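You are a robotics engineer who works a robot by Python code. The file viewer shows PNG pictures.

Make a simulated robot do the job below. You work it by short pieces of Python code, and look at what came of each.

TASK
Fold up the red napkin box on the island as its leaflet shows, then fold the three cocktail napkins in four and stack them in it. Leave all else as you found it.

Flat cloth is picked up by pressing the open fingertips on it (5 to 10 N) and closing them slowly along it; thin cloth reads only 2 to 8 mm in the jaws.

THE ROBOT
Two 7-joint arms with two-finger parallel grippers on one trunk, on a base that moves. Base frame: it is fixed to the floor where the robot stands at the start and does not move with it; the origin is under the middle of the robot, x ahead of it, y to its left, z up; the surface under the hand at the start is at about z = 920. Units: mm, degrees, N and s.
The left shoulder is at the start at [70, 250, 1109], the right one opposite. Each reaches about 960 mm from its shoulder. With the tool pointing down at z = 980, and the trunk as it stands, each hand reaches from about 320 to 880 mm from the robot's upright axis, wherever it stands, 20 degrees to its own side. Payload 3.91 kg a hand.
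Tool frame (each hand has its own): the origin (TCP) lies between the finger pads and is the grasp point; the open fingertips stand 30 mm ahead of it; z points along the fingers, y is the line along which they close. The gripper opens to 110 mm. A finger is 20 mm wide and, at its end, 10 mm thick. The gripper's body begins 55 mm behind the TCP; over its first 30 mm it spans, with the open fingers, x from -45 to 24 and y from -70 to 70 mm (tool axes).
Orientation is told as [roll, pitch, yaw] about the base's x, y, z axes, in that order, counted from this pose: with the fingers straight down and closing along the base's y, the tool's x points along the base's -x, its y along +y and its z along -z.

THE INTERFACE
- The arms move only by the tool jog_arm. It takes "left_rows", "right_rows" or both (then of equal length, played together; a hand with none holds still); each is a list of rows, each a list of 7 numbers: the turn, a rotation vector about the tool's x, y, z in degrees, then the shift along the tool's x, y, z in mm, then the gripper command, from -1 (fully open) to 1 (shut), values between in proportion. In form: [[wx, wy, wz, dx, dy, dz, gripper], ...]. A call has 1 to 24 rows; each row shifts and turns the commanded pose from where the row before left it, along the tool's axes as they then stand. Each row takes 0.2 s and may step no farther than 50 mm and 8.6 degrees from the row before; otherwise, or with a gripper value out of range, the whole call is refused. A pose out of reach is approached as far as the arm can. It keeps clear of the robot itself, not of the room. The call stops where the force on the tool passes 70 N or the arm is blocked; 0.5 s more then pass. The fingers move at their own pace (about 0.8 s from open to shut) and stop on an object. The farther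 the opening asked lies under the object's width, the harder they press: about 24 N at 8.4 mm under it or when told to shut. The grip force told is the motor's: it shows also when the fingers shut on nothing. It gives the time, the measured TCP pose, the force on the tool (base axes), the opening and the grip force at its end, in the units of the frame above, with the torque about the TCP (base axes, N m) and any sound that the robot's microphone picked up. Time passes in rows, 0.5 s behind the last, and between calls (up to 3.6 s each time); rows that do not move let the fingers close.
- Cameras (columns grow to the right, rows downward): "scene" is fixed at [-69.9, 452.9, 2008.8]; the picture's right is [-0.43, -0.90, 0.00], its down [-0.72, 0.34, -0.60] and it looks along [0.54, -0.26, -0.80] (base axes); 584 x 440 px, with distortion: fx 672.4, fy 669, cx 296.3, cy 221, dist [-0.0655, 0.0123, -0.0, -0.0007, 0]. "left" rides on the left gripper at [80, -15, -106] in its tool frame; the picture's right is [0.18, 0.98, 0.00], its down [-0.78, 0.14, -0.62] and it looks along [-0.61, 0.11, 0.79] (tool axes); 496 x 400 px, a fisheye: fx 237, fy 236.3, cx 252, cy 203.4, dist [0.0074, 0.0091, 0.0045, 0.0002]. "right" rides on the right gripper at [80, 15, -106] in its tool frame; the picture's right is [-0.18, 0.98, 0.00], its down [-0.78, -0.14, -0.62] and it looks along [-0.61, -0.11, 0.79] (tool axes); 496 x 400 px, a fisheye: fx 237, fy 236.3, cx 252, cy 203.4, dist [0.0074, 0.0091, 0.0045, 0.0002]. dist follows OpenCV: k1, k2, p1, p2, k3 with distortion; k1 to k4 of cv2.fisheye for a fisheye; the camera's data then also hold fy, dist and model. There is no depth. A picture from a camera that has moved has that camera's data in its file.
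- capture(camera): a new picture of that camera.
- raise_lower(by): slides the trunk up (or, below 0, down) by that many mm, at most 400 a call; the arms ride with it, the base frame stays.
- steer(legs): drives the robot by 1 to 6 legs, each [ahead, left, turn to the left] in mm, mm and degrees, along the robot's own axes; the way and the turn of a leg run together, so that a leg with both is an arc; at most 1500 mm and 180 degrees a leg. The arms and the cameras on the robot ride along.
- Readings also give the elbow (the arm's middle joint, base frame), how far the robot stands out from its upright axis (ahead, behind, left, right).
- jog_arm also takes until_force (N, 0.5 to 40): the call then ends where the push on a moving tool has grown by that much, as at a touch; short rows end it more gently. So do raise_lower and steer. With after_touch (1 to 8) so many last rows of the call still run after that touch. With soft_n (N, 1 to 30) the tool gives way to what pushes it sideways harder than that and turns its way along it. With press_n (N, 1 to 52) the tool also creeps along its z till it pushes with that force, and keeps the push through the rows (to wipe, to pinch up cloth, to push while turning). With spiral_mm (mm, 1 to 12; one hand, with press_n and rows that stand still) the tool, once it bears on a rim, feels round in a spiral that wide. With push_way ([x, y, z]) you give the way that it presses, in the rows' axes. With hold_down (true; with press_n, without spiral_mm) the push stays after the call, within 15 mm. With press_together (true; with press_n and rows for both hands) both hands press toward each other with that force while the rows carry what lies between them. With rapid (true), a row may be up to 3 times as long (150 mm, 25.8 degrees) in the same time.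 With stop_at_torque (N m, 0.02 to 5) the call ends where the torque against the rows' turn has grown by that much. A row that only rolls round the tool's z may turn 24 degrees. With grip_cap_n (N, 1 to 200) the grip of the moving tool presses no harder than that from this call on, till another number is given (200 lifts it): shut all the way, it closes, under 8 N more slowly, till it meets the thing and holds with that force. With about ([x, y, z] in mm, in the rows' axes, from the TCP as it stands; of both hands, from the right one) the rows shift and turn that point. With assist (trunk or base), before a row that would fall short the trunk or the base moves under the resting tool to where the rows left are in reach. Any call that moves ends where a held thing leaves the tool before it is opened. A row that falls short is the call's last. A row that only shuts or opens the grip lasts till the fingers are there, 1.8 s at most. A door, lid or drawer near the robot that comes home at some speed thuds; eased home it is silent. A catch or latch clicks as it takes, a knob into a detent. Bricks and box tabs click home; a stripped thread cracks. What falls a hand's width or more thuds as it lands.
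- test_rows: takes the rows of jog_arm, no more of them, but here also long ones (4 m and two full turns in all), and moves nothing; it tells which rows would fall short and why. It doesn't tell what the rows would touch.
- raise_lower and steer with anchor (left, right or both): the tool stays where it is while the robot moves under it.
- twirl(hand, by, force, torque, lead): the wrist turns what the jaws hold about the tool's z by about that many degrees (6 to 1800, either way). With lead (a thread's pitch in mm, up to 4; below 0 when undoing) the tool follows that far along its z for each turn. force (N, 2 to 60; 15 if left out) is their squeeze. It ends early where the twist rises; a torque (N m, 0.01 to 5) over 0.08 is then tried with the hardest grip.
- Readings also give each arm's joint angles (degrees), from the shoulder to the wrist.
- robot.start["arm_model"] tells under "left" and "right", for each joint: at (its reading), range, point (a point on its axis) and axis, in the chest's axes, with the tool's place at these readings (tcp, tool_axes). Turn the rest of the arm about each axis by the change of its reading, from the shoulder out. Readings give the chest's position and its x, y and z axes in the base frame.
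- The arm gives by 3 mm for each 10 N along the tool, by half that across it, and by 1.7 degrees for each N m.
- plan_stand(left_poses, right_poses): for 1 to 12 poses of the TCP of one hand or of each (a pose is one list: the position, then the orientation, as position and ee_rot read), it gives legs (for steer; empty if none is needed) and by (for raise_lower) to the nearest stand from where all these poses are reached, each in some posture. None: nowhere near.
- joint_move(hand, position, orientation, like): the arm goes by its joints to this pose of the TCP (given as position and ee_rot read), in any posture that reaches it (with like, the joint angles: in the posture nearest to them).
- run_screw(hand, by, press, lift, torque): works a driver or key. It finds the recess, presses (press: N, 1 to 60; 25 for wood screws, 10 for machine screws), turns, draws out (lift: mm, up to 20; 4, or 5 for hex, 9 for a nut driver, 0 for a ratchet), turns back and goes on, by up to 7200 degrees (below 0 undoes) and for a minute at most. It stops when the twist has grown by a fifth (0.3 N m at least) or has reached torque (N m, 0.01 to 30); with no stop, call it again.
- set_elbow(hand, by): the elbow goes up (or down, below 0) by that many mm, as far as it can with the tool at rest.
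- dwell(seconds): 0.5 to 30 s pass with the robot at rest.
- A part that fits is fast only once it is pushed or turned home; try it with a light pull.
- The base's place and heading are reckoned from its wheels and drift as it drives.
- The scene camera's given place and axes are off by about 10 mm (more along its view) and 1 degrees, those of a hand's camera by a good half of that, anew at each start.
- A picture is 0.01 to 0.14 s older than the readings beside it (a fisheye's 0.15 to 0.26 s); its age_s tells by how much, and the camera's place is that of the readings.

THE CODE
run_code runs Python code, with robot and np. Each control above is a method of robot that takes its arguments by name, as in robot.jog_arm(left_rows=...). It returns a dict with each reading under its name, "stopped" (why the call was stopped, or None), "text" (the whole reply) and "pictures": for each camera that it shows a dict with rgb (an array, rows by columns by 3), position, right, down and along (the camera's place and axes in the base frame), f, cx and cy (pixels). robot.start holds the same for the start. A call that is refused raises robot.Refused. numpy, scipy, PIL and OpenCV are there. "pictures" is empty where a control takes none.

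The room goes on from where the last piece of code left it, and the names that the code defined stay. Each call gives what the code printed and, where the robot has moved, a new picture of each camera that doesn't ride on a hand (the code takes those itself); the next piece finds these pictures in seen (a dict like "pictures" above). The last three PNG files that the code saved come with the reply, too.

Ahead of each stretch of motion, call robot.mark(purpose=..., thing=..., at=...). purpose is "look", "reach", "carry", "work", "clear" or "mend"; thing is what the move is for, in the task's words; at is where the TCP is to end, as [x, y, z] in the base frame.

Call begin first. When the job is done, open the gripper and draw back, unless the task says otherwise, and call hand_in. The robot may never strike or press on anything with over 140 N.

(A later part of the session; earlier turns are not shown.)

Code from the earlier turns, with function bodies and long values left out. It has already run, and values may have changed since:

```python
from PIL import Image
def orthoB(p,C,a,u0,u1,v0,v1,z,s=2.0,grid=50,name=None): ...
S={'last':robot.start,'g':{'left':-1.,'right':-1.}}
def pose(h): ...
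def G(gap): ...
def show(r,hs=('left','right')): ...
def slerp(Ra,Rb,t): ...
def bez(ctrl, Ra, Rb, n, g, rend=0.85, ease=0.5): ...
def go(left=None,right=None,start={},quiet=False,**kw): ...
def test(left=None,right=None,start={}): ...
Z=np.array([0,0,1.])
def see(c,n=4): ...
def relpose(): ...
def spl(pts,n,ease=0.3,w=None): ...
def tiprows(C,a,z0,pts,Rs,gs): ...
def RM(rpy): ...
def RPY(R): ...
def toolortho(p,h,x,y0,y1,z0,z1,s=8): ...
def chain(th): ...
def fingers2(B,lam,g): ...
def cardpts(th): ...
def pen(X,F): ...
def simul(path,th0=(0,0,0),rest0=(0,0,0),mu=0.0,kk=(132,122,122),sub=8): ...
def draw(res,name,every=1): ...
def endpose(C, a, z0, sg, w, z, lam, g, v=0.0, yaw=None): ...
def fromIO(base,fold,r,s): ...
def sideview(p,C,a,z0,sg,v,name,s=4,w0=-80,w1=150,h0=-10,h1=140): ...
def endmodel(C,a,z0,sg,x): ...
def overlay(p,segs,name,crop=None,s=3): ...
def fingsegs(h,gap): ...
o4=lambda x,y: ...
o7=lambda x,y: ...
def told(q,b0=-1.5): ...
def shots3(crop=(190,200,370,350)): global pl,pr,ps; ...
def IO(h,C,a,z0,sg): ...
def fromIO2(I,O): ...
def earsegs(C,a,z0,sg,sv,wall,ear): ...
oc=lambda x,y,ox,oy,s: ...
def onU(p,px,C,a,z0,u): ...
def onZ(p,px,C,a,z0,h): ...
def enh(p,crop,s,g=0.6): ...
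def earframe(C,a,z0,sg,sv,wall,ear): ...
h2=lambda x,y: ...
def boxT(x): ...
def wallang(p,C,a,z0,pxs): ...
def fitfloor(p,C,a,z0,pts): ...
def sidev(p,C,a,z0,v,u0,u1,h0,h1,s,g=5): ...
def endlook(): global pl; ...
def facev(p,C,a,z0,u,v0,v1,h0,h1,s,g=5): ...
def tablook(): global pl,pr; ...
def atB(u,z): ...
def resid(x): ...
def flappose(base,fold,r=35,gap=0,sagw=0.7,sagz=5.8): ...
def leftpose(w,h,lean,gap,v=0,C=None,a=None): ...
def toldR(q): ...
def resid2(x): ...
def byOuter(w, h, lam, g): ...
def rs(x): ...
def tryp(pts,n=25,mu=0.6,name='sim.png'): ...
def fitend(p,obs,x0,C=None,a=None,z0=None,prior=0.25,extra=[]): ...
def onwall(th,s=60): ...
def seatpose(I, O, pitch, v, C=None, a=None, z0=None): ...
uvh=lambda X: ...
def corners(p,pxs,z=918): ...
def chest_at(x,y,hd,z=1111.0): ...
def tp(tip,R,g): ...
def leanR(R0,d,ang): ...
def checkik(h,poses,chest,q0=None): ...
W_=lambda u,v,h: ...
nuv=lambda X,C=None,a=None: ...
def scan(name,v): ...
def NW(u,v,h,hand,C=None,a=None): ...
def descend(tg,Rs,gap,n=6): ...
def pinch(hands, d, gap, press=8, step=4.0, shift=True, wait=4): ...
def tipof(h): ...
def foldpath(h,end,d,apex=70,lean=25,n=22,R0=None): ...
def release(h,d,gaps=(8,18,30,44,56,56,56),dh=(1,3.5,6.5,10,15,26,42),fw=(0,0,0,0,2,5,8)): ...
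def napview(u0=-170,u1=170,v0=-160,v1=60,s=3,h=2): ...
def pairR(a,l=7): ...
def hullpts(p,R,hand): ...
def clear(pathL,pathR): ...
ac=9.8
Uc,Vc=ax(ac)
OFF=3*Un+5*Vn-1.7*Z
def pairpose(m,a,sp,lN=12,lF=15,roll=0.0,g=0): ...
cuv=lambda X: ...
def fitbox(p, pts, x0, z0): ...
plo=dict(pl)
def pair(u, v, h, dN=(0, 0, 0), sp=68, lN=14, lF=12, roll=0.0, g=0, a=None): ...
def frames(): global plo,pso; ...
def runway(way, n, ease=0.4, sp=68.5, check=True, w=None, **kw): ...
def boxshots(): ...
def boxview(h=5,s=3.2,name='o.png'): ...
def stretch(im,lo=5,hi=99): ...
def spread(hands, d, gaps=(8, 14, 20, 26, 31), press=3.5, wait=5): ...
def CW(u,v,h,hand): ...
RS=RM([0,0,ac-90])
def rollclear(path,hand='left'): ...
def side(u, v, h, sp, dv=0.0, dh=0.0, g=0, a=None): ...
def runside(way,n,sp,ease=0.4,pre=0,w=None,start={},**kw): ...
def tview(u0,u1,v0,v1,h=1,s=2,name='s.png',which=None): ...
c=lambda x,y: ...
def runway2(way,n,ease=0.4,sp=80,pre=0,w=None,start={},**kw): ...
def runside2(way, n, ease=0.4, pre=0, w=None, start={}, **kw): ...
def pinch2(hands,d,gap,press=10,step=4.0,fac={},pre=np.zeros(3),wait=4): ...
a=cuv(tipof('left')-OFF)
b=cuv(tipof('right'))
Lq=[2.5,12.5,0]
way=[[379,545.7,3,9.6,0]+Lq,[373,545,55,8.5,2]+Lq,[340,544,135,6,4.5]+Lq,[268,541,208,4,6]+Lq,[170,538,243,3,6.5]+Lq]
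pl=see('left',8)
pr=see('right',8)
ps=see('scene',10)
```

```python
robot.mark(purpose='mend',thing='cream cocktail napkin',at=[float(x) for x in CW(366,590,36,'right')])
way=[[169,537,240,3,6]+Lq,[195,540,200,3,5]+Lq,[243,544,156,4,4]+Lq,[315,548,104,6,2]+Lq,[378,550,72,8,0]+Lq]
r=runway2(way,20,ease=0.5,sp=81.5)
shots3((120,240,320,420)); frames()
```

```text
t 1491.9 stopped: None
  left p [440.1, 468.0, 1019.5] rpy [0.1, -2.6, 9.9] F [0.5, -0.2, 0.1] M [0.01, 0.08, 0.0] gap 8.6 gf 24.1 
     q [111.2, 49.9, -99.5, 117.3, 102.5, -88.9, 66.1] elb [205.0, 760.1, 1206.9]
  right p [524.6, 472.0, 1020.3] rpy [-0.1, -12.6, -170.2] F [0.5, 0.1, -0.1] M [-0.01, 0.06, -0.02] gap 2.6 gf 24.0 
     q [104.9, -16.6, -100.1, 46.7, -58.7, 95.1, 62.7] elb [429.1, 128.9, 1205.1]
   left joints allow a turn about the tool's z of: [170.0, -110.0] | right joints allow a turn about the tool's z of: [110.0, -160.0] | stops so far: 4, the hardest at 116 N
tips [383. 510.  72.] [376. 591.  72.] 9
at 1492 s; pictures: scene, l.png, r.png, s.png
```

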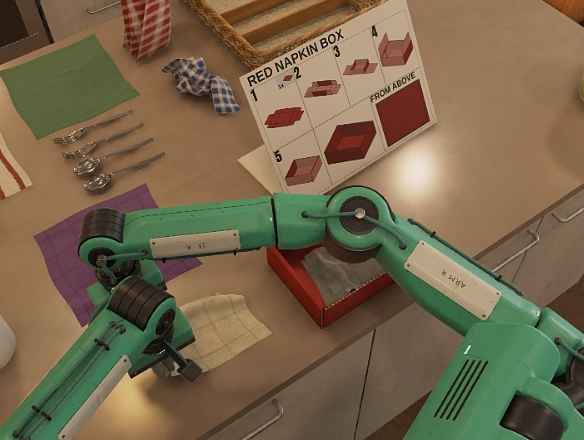

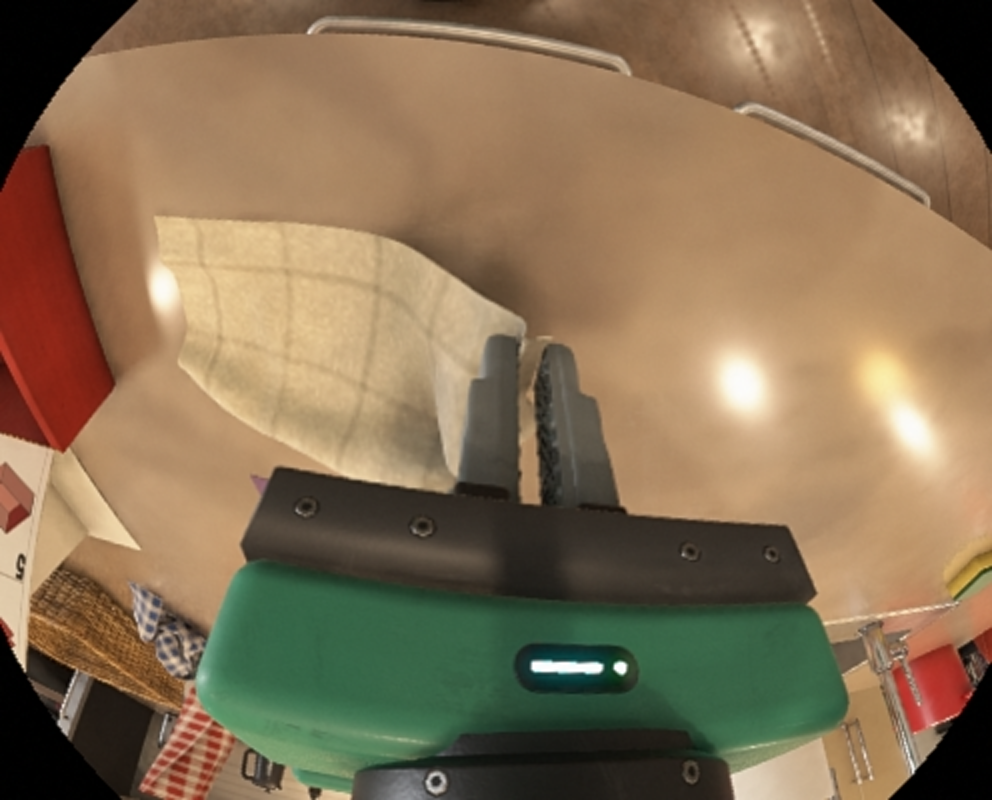

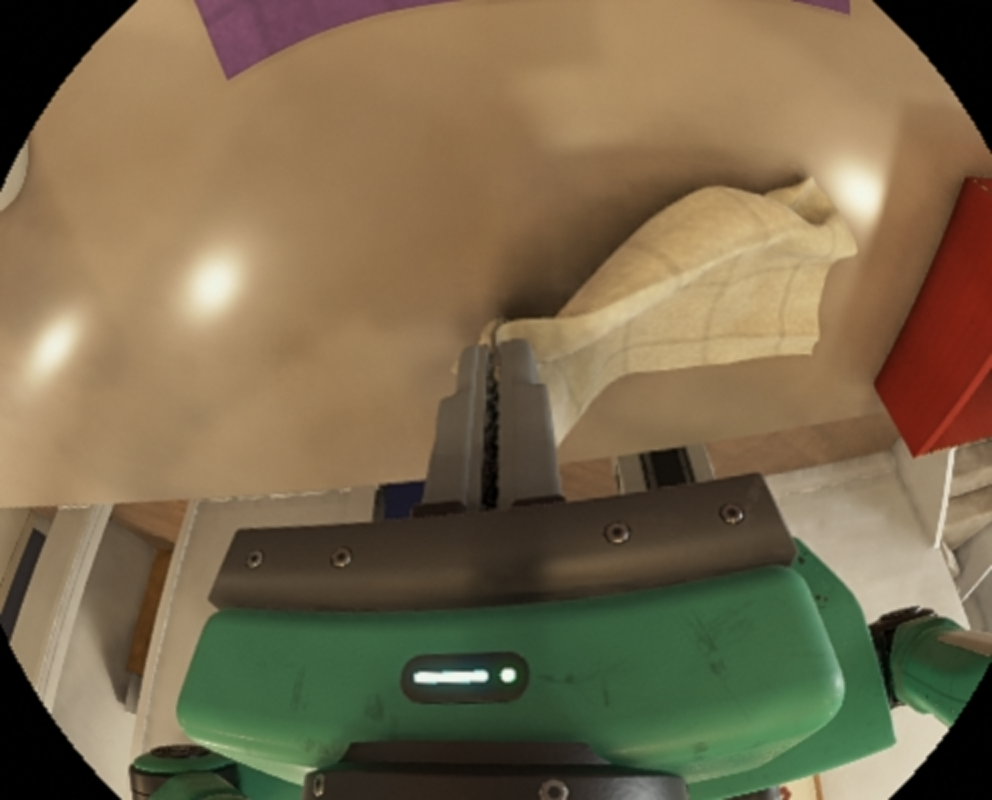

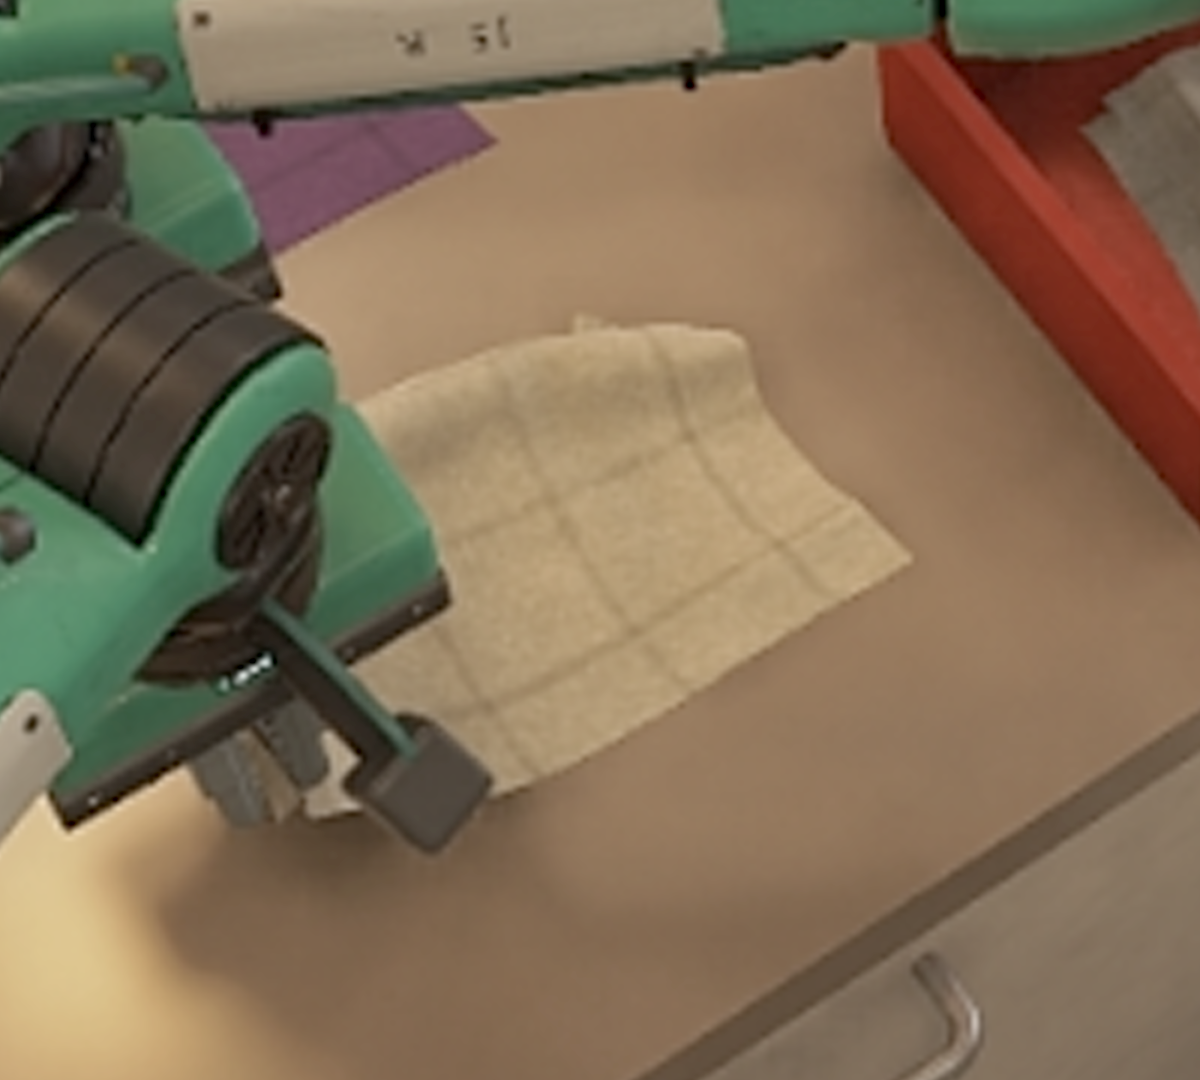

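```python
way=[[379,550,72,7,0]+Lq,[383,550,36,8,0]+Lq,[376,550,7,8,0]+Lq]
r=runway2(way,6,ease=0.6,sp=81.5,quiet=True)
pL0,RL0=pose('left'); pR0,RR0=pose('right')
# open with the inner finger staying, then rise
oL=[(pL0+Uc*(g-8.6)/2,RL0,G(g)) for g in (16,24,30)]; oR=[(pR0+Uc*(g-2.6)/2,RR0,G(g)) for g in (12,22,30)]
pL1,pR1=oL[-1][0],oR[-1][0]
oL+=[(pL1+Z*d,RL0,G(30)) for d in (4,18,34)]; oR+=[(pR1-RR0[:,2]*d,RR0,G(30)) for d in (4,18,34)]
print(clear(oL,oR)); go(oL,oR,quiet=True)
shots3(); frames(); tview(140,450,440,660,h=2,s=1.8,name='s.png')
print(np.round(cuv(tipof('left')-OFF)),np.round(cuv(tipof('right'))))
```

```text
tips [380. 509.   7.] [372. 590.   7.] 10
[10, 10, 10, 11, 14, 17]
[390. 510.  41.] [386. 598.  40.]
at 1495 s; pictures: scene, l.png, r.png, s.png
```

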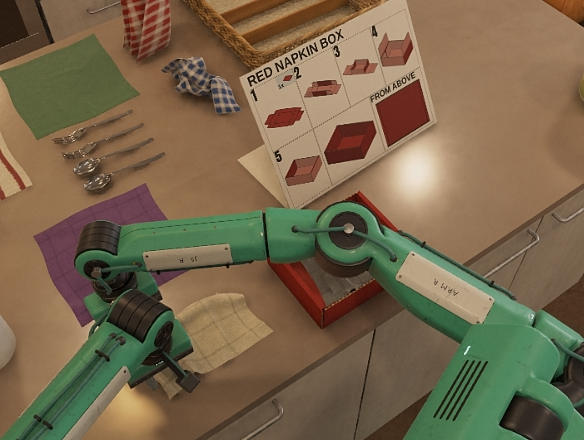

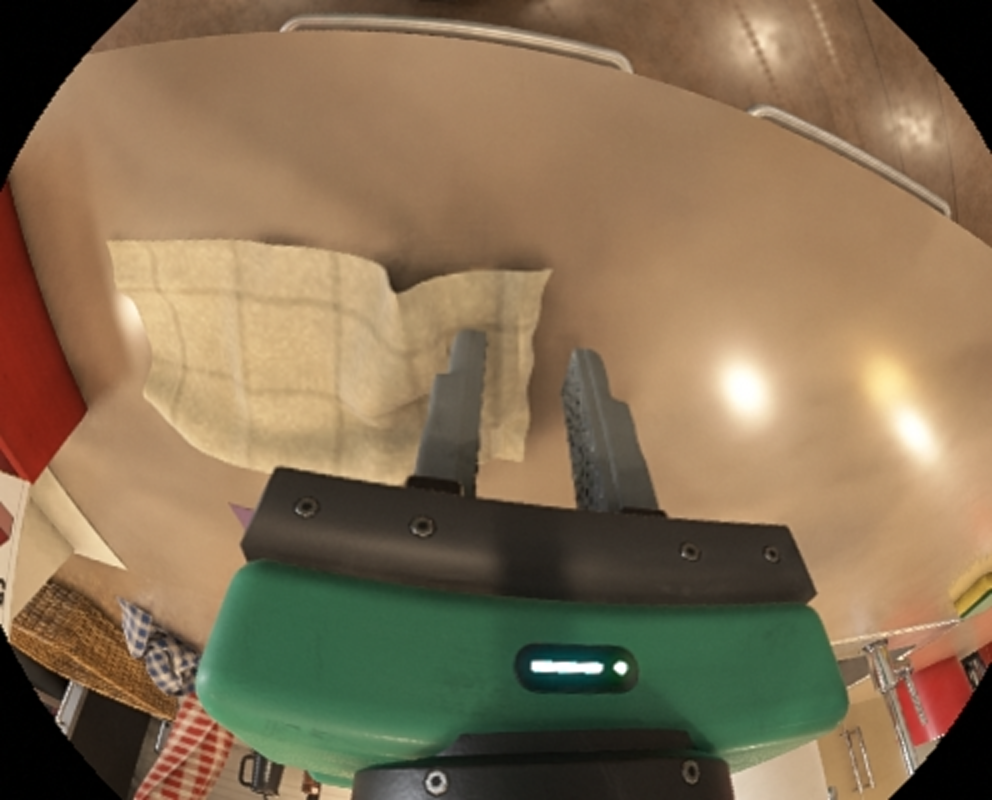

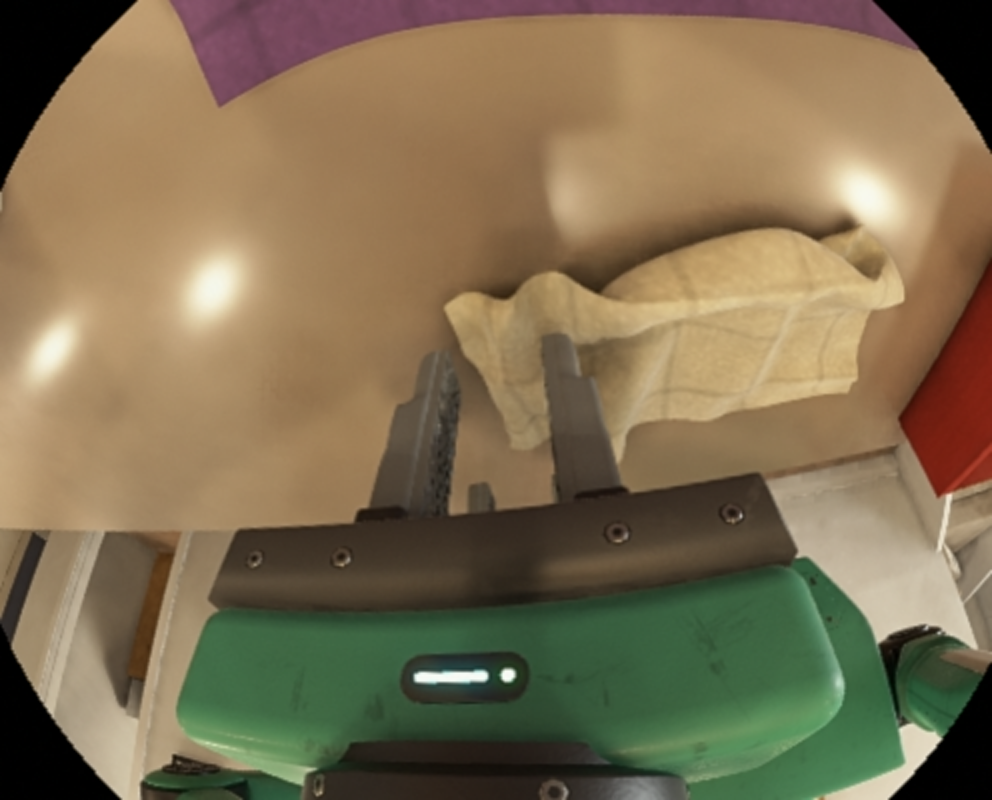

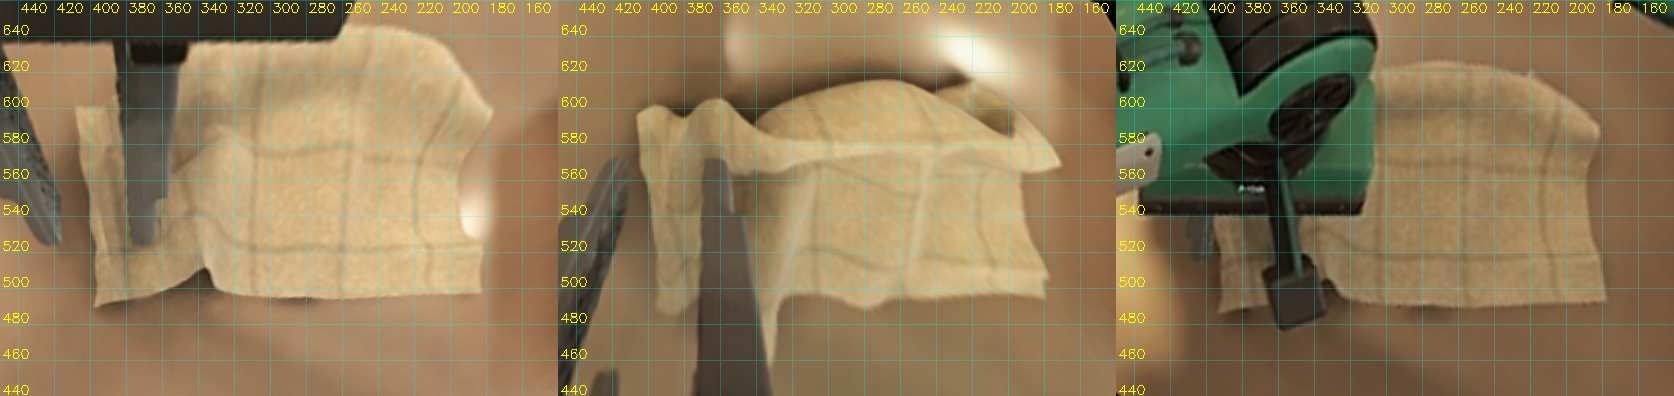

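```python
pL0,RL0=pose('left'); pR0,RR0=pose('right')
tL=tp(CW(388,516,30,'left'),RS,30); tR=tp(CW(196,521,30,'right'),RS,30)
pathR=bez([pR0,pR0+Z*22-Uc*55+Vc*40,tR[0]+Z*40+Vc*70,tR[0]],RR0,RS,17,G(30),rend=1.0,ease=0.4)
pathR=[(p,slerp(RR0,RS,np.clip((i+1-4)/12,0,1)),g) for i,(p,R,g) in enumerate(pathR)]
pathL=[(pL0,RL0,G(30))]*5+bez([pL0,pL0+Z*6-Vc*12,tL[0]+Z*10-Vc*12,tL[0]],RL0,RS,12,G(30),rend=1.0,ease=0.4)
c_=clear(pathL,pathR); print(c_,min(rollclear(pathL))); t=test(pathL,pathR)['text']
if min(c_)>=10 and 'every row is in reach' in t:
    robot.mark(purpose='mend',thing='cream cocktail napkin',at=[float(x) for x in tR[0]-Z*28])
    go(pathL,pathR,quiet=True); shots3(); frames()
    print(np.round(cuv(tipof('left')-OFF)),np.round(cuv(tipof('right'))))
    a=orthoB(plo,np.zeros(3),ac,340,450,470,640,921,4,20); b=orthoB(pr,np.zeros(3),ac,150,260,470,640,921,4,20)
    Image.fromarray(np.hstack([a,b])).save('s.png')
```

```text
[22, 26, 29, 33, 38, 33, 29, 35, 41, 47, 52, 59, 61, 52, 46, 45, 46] 205
every row is in reach
[388. 516.  30.] [196. 521.  30.]
at 1499 s; pictures: scene, l.png, r.png, s.png
```

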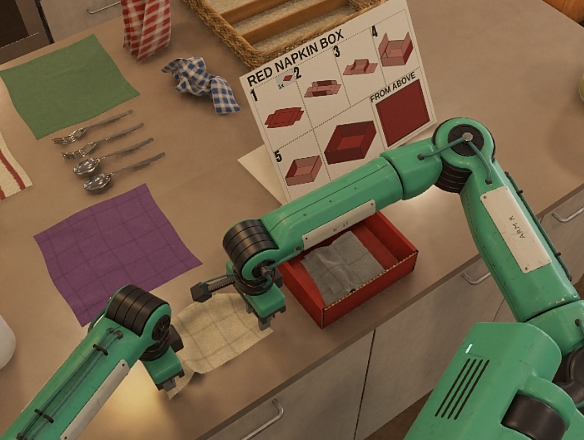

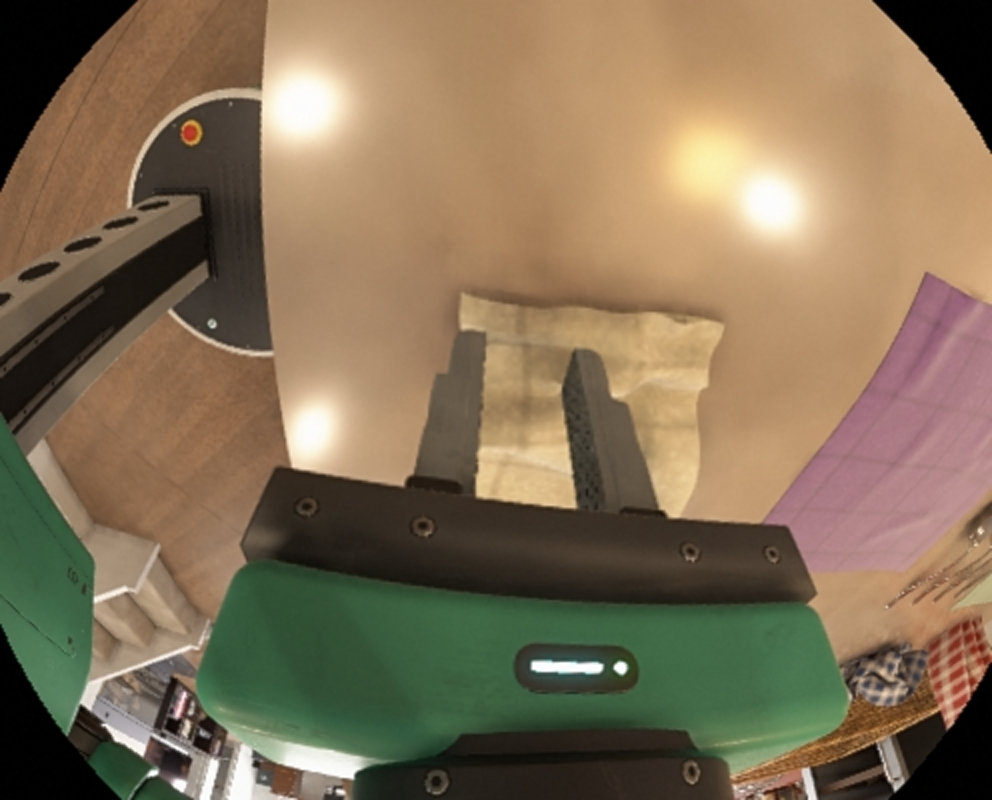

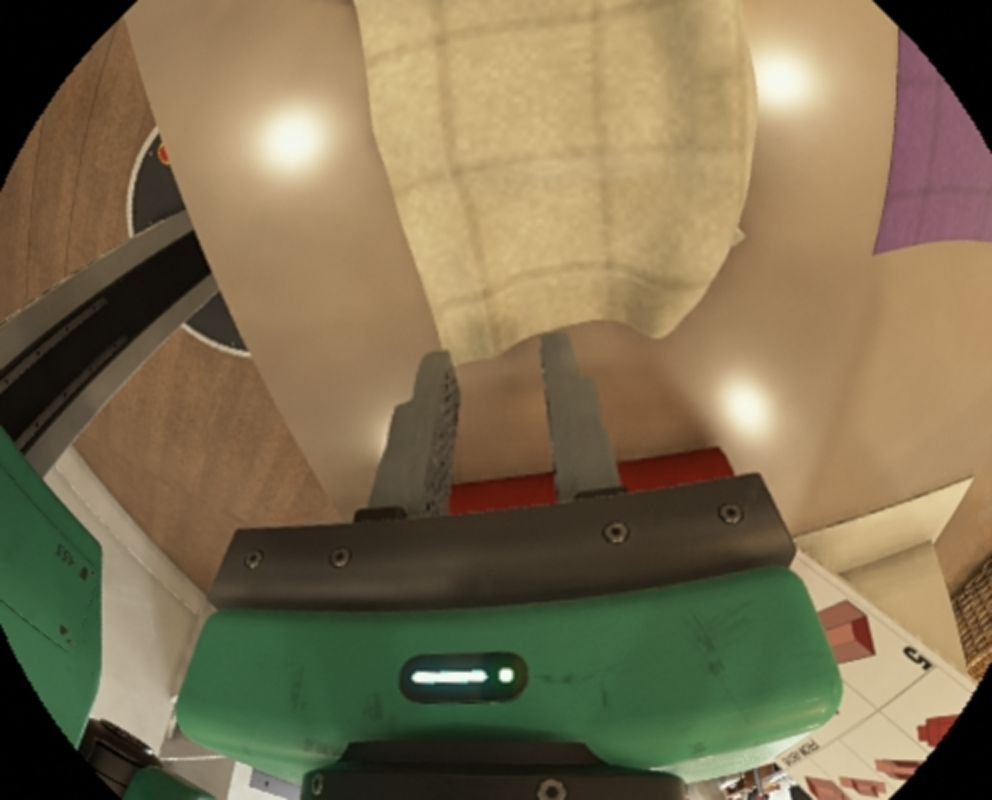

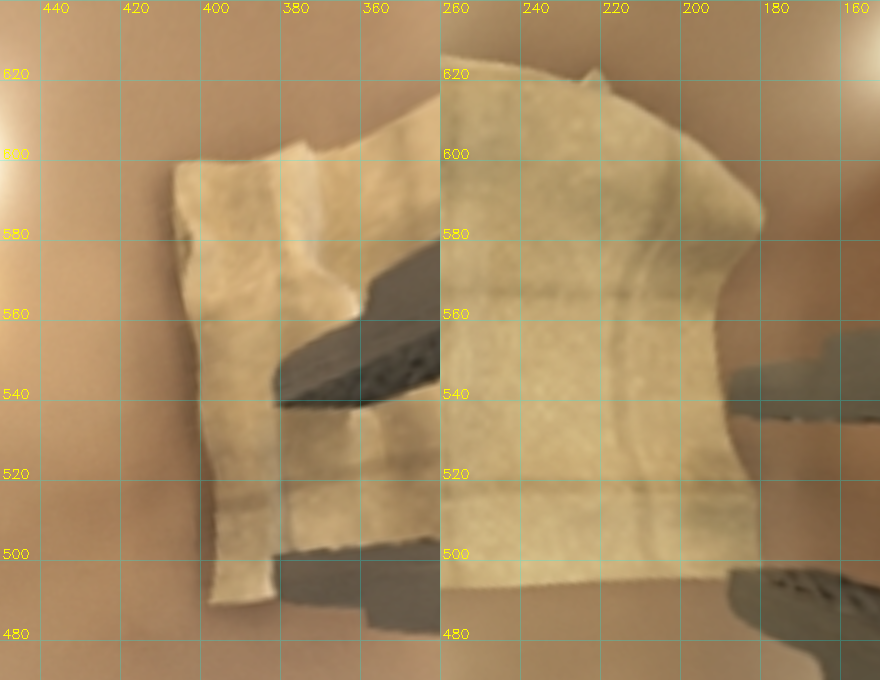

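```python
descend({'left':CW(389,515,4,'left'),'right':CW(196,521,4,'right')},{'left':RS,'right':RS},30,n=4)
r=pinch(['left','right'],Vc,30,press=10)
a=cuv(tipof('left')-OFF); b=cuv(tipof('right')); print(np.round(a,1),np.round(b,1))
if min(r['left_finger_gap'],r['right_finger_gap'])>1.2:
    m=(a+b)/2; sp_=a[0]-b[0]
    way=[[m[0],m[1],2,a[1]-b[1],0,sp_],[m[0]+1,m[1]+10,60,-3,0,208],[m[0]+3,m[1]+35,150,-1,0,217],[297,590,240,0,0,220]]
    robot.mark(purpose='mend',thing='cream cocktail napkin',at=[float(x) for x in CW(187,590,270,'right')])
    r=runside2(way,18,ease=0.7,pre=1)
shots3(); frames(); Image.fromarray(enh(ps,(80,190,290,380),6,1.0)).save('s.png')
```

```text
t 1503.6 stopped: None
  left p [458.0, 475.9, 949.3] rpy [0.4, 0.2, -80.3] F [-2.3, -0.1, 11.7] M [-0.03, 0.02, -0.01] gap 1.9 gf 24.4 
     q [100.6, 49.5, -98.7, 114.0, 95.4, -86.6, -26.5] elb [219.9, 760.1, 1160.0]
  right p [492.6, 283.7, 950.5] rpy [-0.2, 0.3, -79.9] F [-1.6, 0.2, 7.6] M [0.0, 0.09, -0.01] gap 5.3 gf 3.9 
     q [100.7, 15.7, -98.2, 99.2, -80.6, 82.9, -7.9] elb [485.9, -87.2, 1181.9]
   left joints allow a turn about the tool's z of: [140.0, -200.0] | right joints allow a turn about the tool's z of: [210.0, -160.0] | stops so far: 4, the hardest at 116 N
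[388.2 527.5   2. ] [195.9 533.6   1.5]
t 1507.9 stopped: None
  left p [519.0, 506.8, 1182.3] rpy [-0.4, -0.2, -80.3] F [0.7, -0.1, -0.3] M [0.0, 0.07, 0.0] gap 1.9 gf 23.6 
     q [119.9, 41.0, -94.2, 88.5, 112.7, -105.8, -40.4] elb [231.2, 718.1, 1267.0]
  right p [549.5, 285.7, 1184.0] rpy [0.3, -0.6, -80.7] F [0.6, -0.1, -0.3] M [0.03, 0.08, -0.02] gap 1.9 gf 24.4 
     q [116.5, 11.4, -88.1, 76.3, -66.7, 102.8, -21.3] elb [451.1, -62.8, 1289.0]
   left joints allow a turn about the tool's z of: [130.0, -230.0] | right joints allow a turn about the tool's z of: [220.0, -150.0] | stops so far: 4, the hardest at 116 N
tips [408. 592. 235.] [188. 590. 235.] gaps 1.9 1.9 None
at 1508 s; pictures: scene, l.png, r.png, s.png
```

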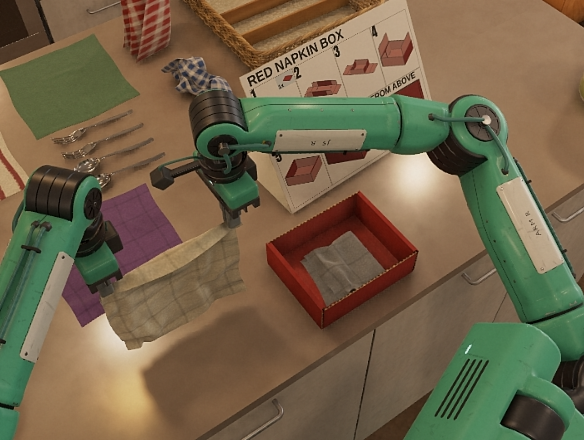

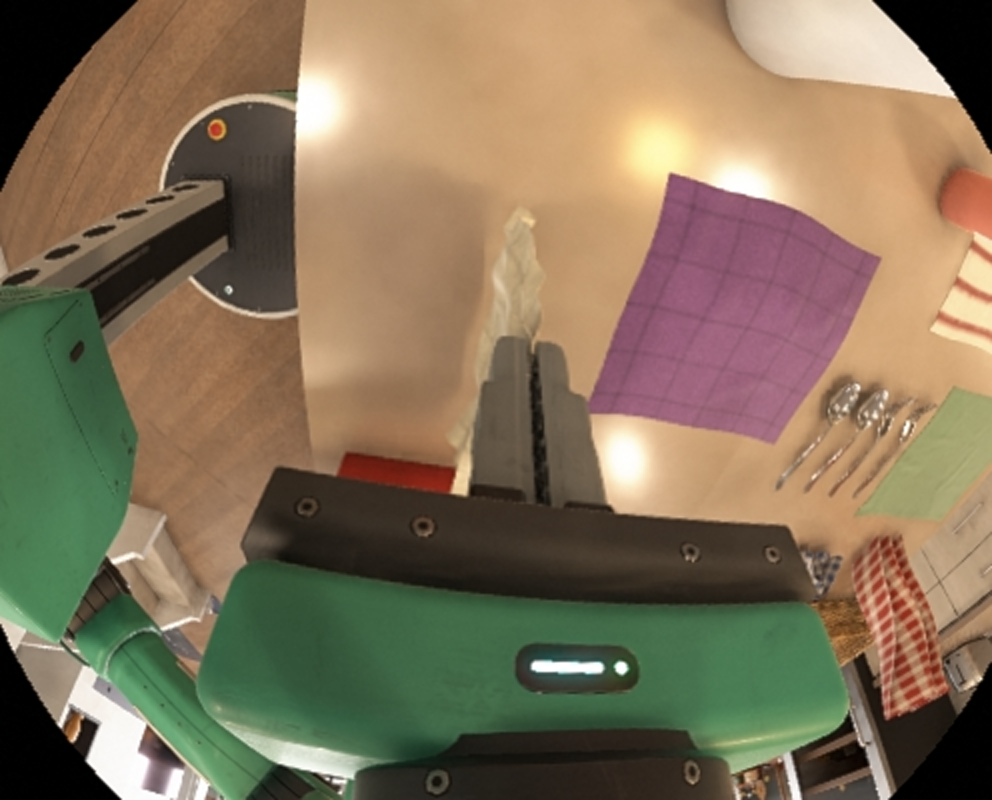

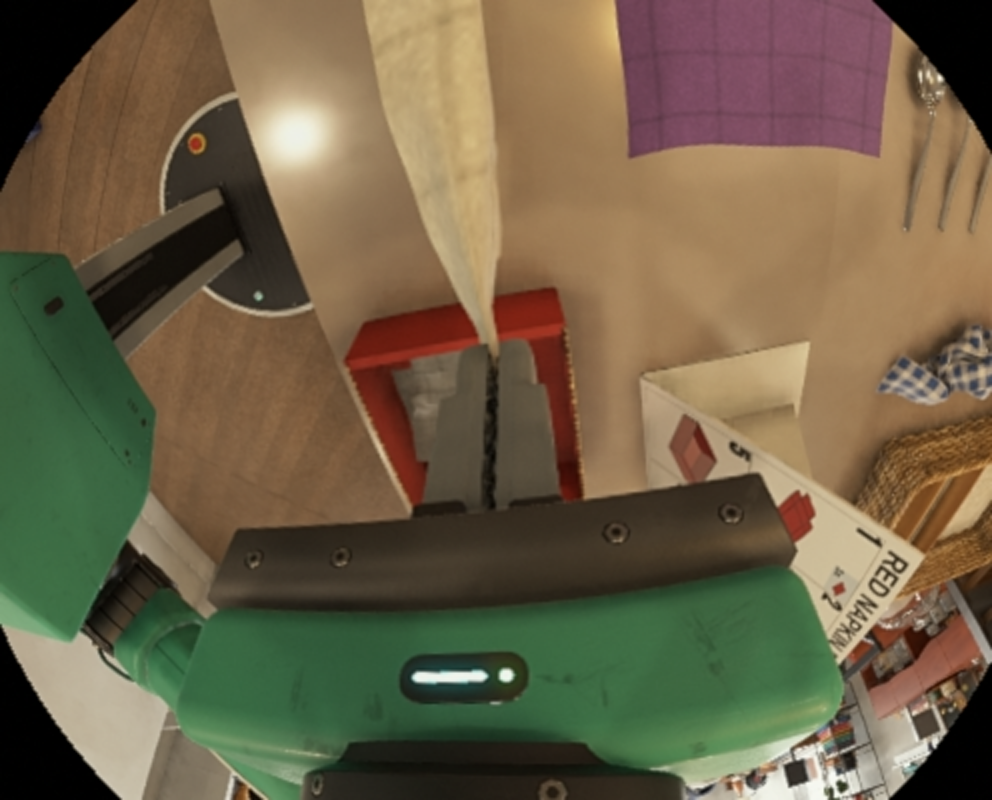

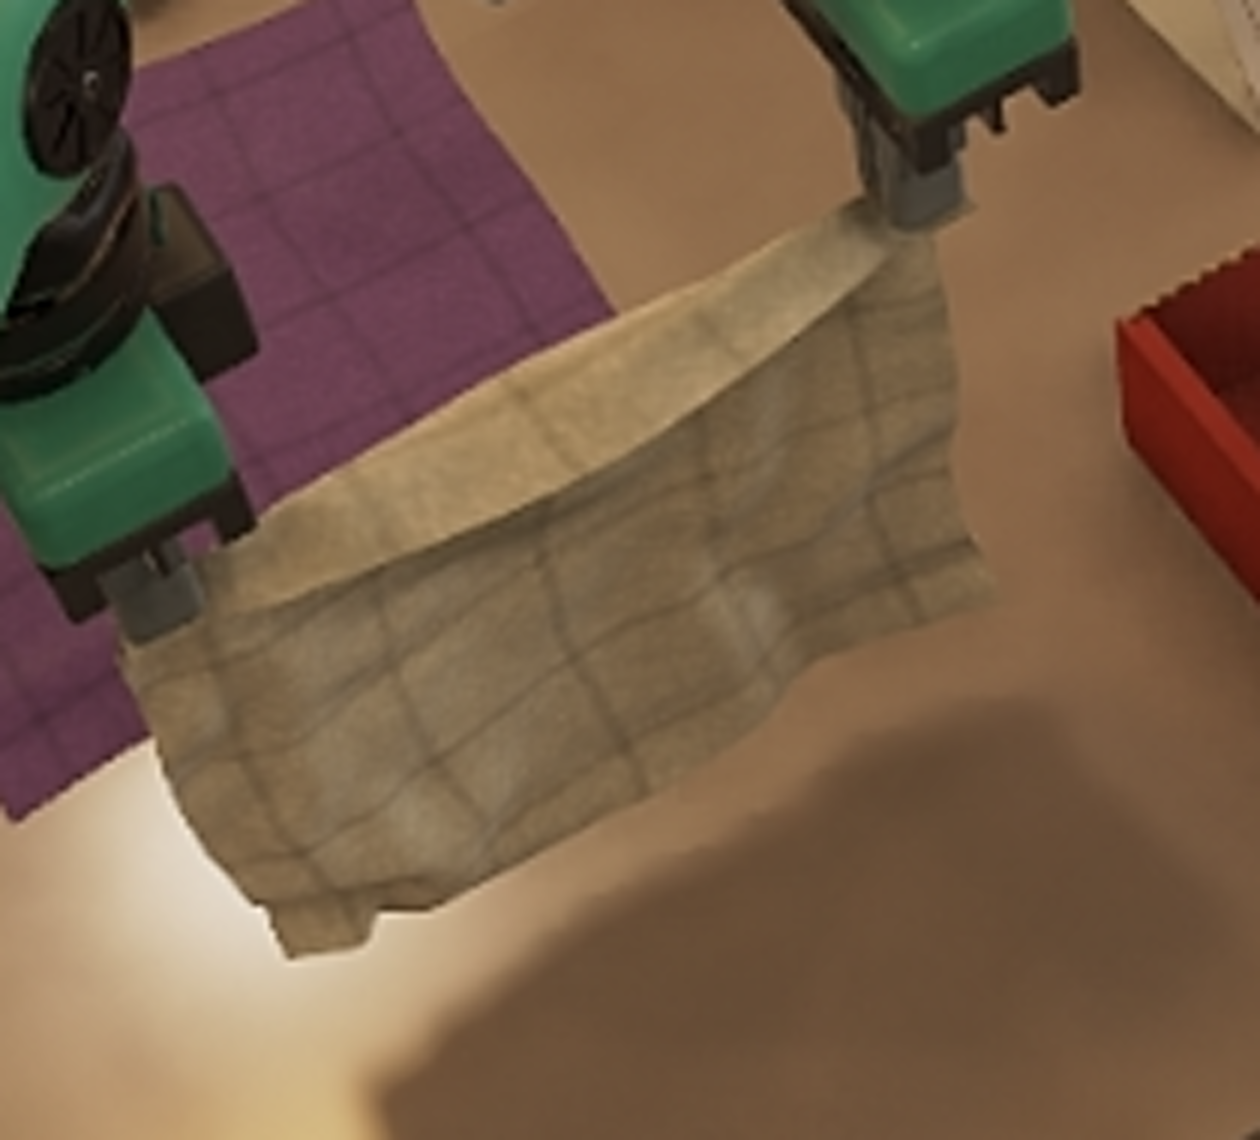

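```python
robot.mark(purpose='work',thing='cream cocktail napkin',at=[float(x) for x in CW(186,607,122,'right')])
way=[[298,591,235,0,0,220],[298,530,238,0,0,221],[298,468,230,0,0,222]]
r=runside2(way,10,ease=0.9,quiet=True)
if r and not r['stopped']:
    way=[[298,468,230,0,0,222],[298,482,203,0,0,222],[298,520,170,0,0,222.5],[298,572,124,0,0,223],[298,607,92,0,0,223]]
    r=runside2(way,16,ease=0.5)
    shots3(); frames(); tview(150,450,440,660,h=2,s=1.8,name='s.png')
```

```text
tips [408. 467. 230.] [187. 469. 231.] gaps 1.9 1.9 None
t 1514.7 stopped: None
  left p [533.4, 511.6, 1039.7] rpy [0.3, -0.1, -79.8] F [0.7, -0.2, -0.4] M [0.02, 0.1, 0.01] gap 1.9 gf 23.6 
     q [108.9, 44.5, -98.3, 96.5, 103.4, -93.1, -38.5] elb [237.1, 738.1, 1206.0]
  right p [566.0, 288.5, 1041.2] rpy [0.0, 0.0, -79.7] F [0.5, 0.0, 0.0] M [0.02, 0.07, -0.03] gap 1.9 gf 23.6 
     q [105.5, 13.8, -93.3, 84.0, -75.3, 91.9, -20.2] elb [478.9, -74.0, 1216.0]
   left joints allow a turn about the tool's z of: [130.0, -220.0] | right joints allow a turn about the tool's z of: [220.0, -150.0] | stops so far: 4, the hardest at 116 N
tips [410. 608.  92.] [188. 607.  92.] gaps 1.9 1.9 None
at 1515 s; pictures: scene, l.png, r.png, s.png
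```

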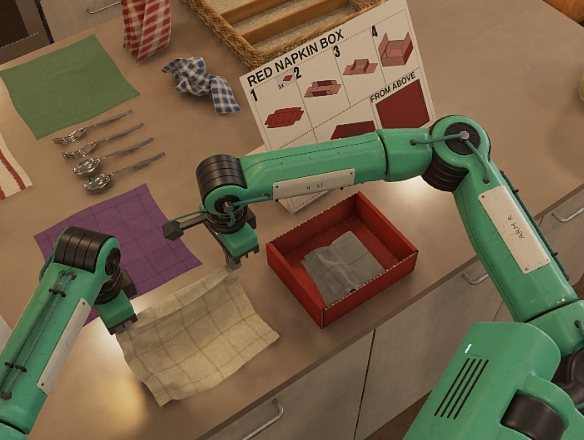

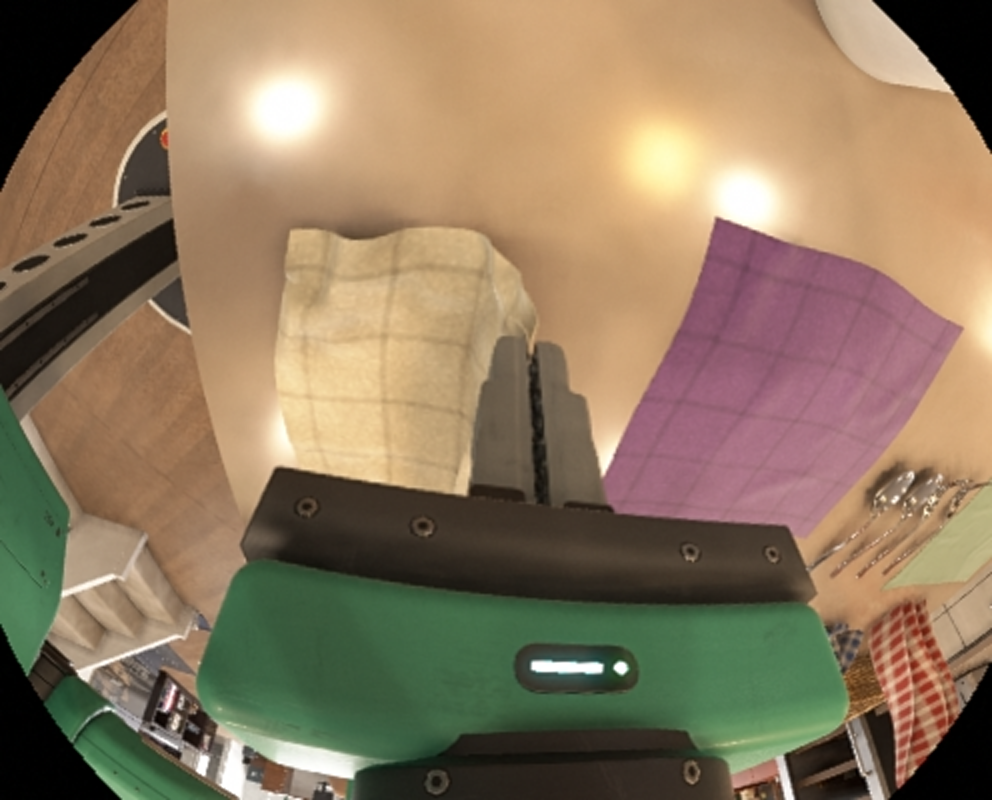

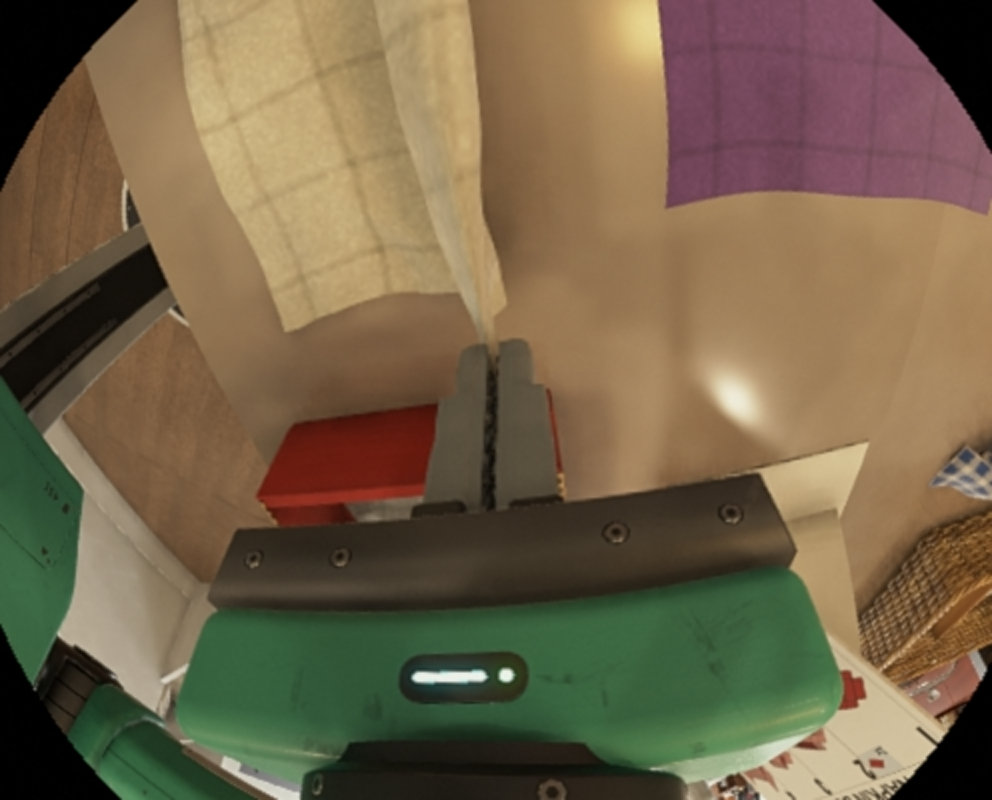

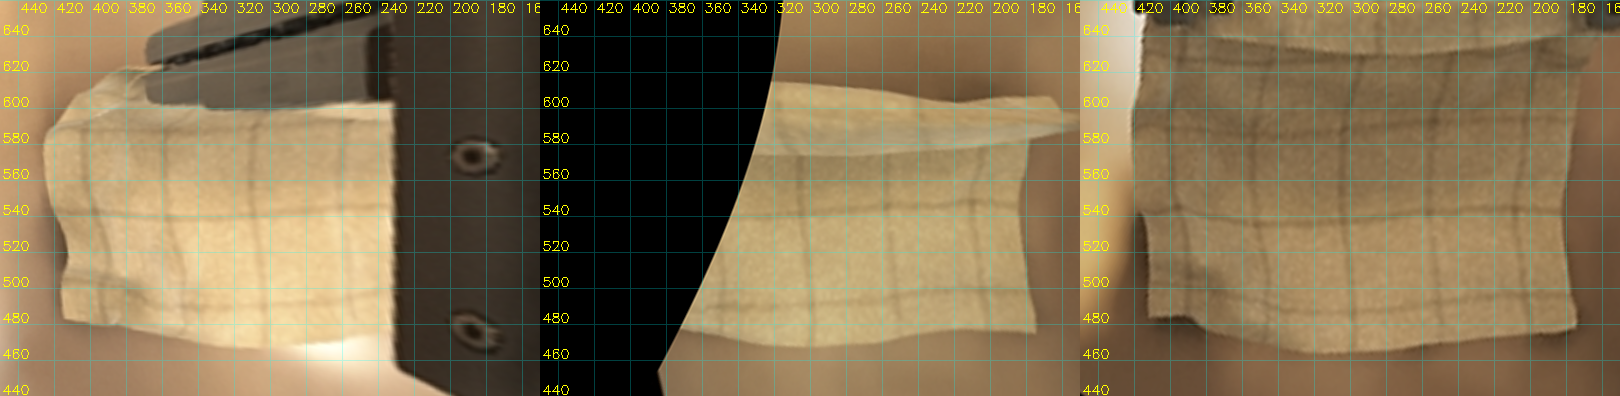

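```python
way=[[299,607,92,0,0,222.5],[298,585,84,2,0,222.5],[297,550,62,5,0,222.5],[296.5,520,30,7,0,222.5],[296,509.5,14,7,0,222.5],[296,511.5,5,7,0,222.5]]
robot.mark(purpose='work',thing='cream cocktail napkin',at=[float(x) for x in CW(185,508,35,'right')])
r=runside2(way,15,ease=0.5)
shots3(); frames(); tview(140,450,440,660,h=2,s=1.8,name='s.png')
```

```text
t 1518.1 stopped: None
  left p [442.7, 493.2, 952.5] rpy [-0.1, 0.2, -80.3] F [0.8, -0.2, -0.4] M [0.02, 0.11, 0.0] gap 1.9 gf 23.8 
     q [105.0, 52.5, -102.9, 116.4, 97.5, -85.3, -27.8] elb [197.9, 771.0, 1174.0]
  right p [468.9, 269.0, 954.3] rpy [-0.1, 0.0, -80.2] F [0.6, 0.3, 0.0] M [-0.02, 0.07, -0.02] gap 1.9 gf 24.4 
     q [101.6, 17.7, -97.6, 104.9, -80.4, 83.3, -3.8] elb [484.0, -100.9, 1186.0]
   left joints allow a turn about the tool's z of: [140.0, -200.0] | right joints allow a turn about the tool's z of: [180.0, -160.0] | stops so far: 4, the hardest at 116 N
tips [408. 515.   5.] [185. 508.   5.] gaps 1.9 1.9 None
at 1518 s; pictures: scene, l.png, r.png, s.png
```

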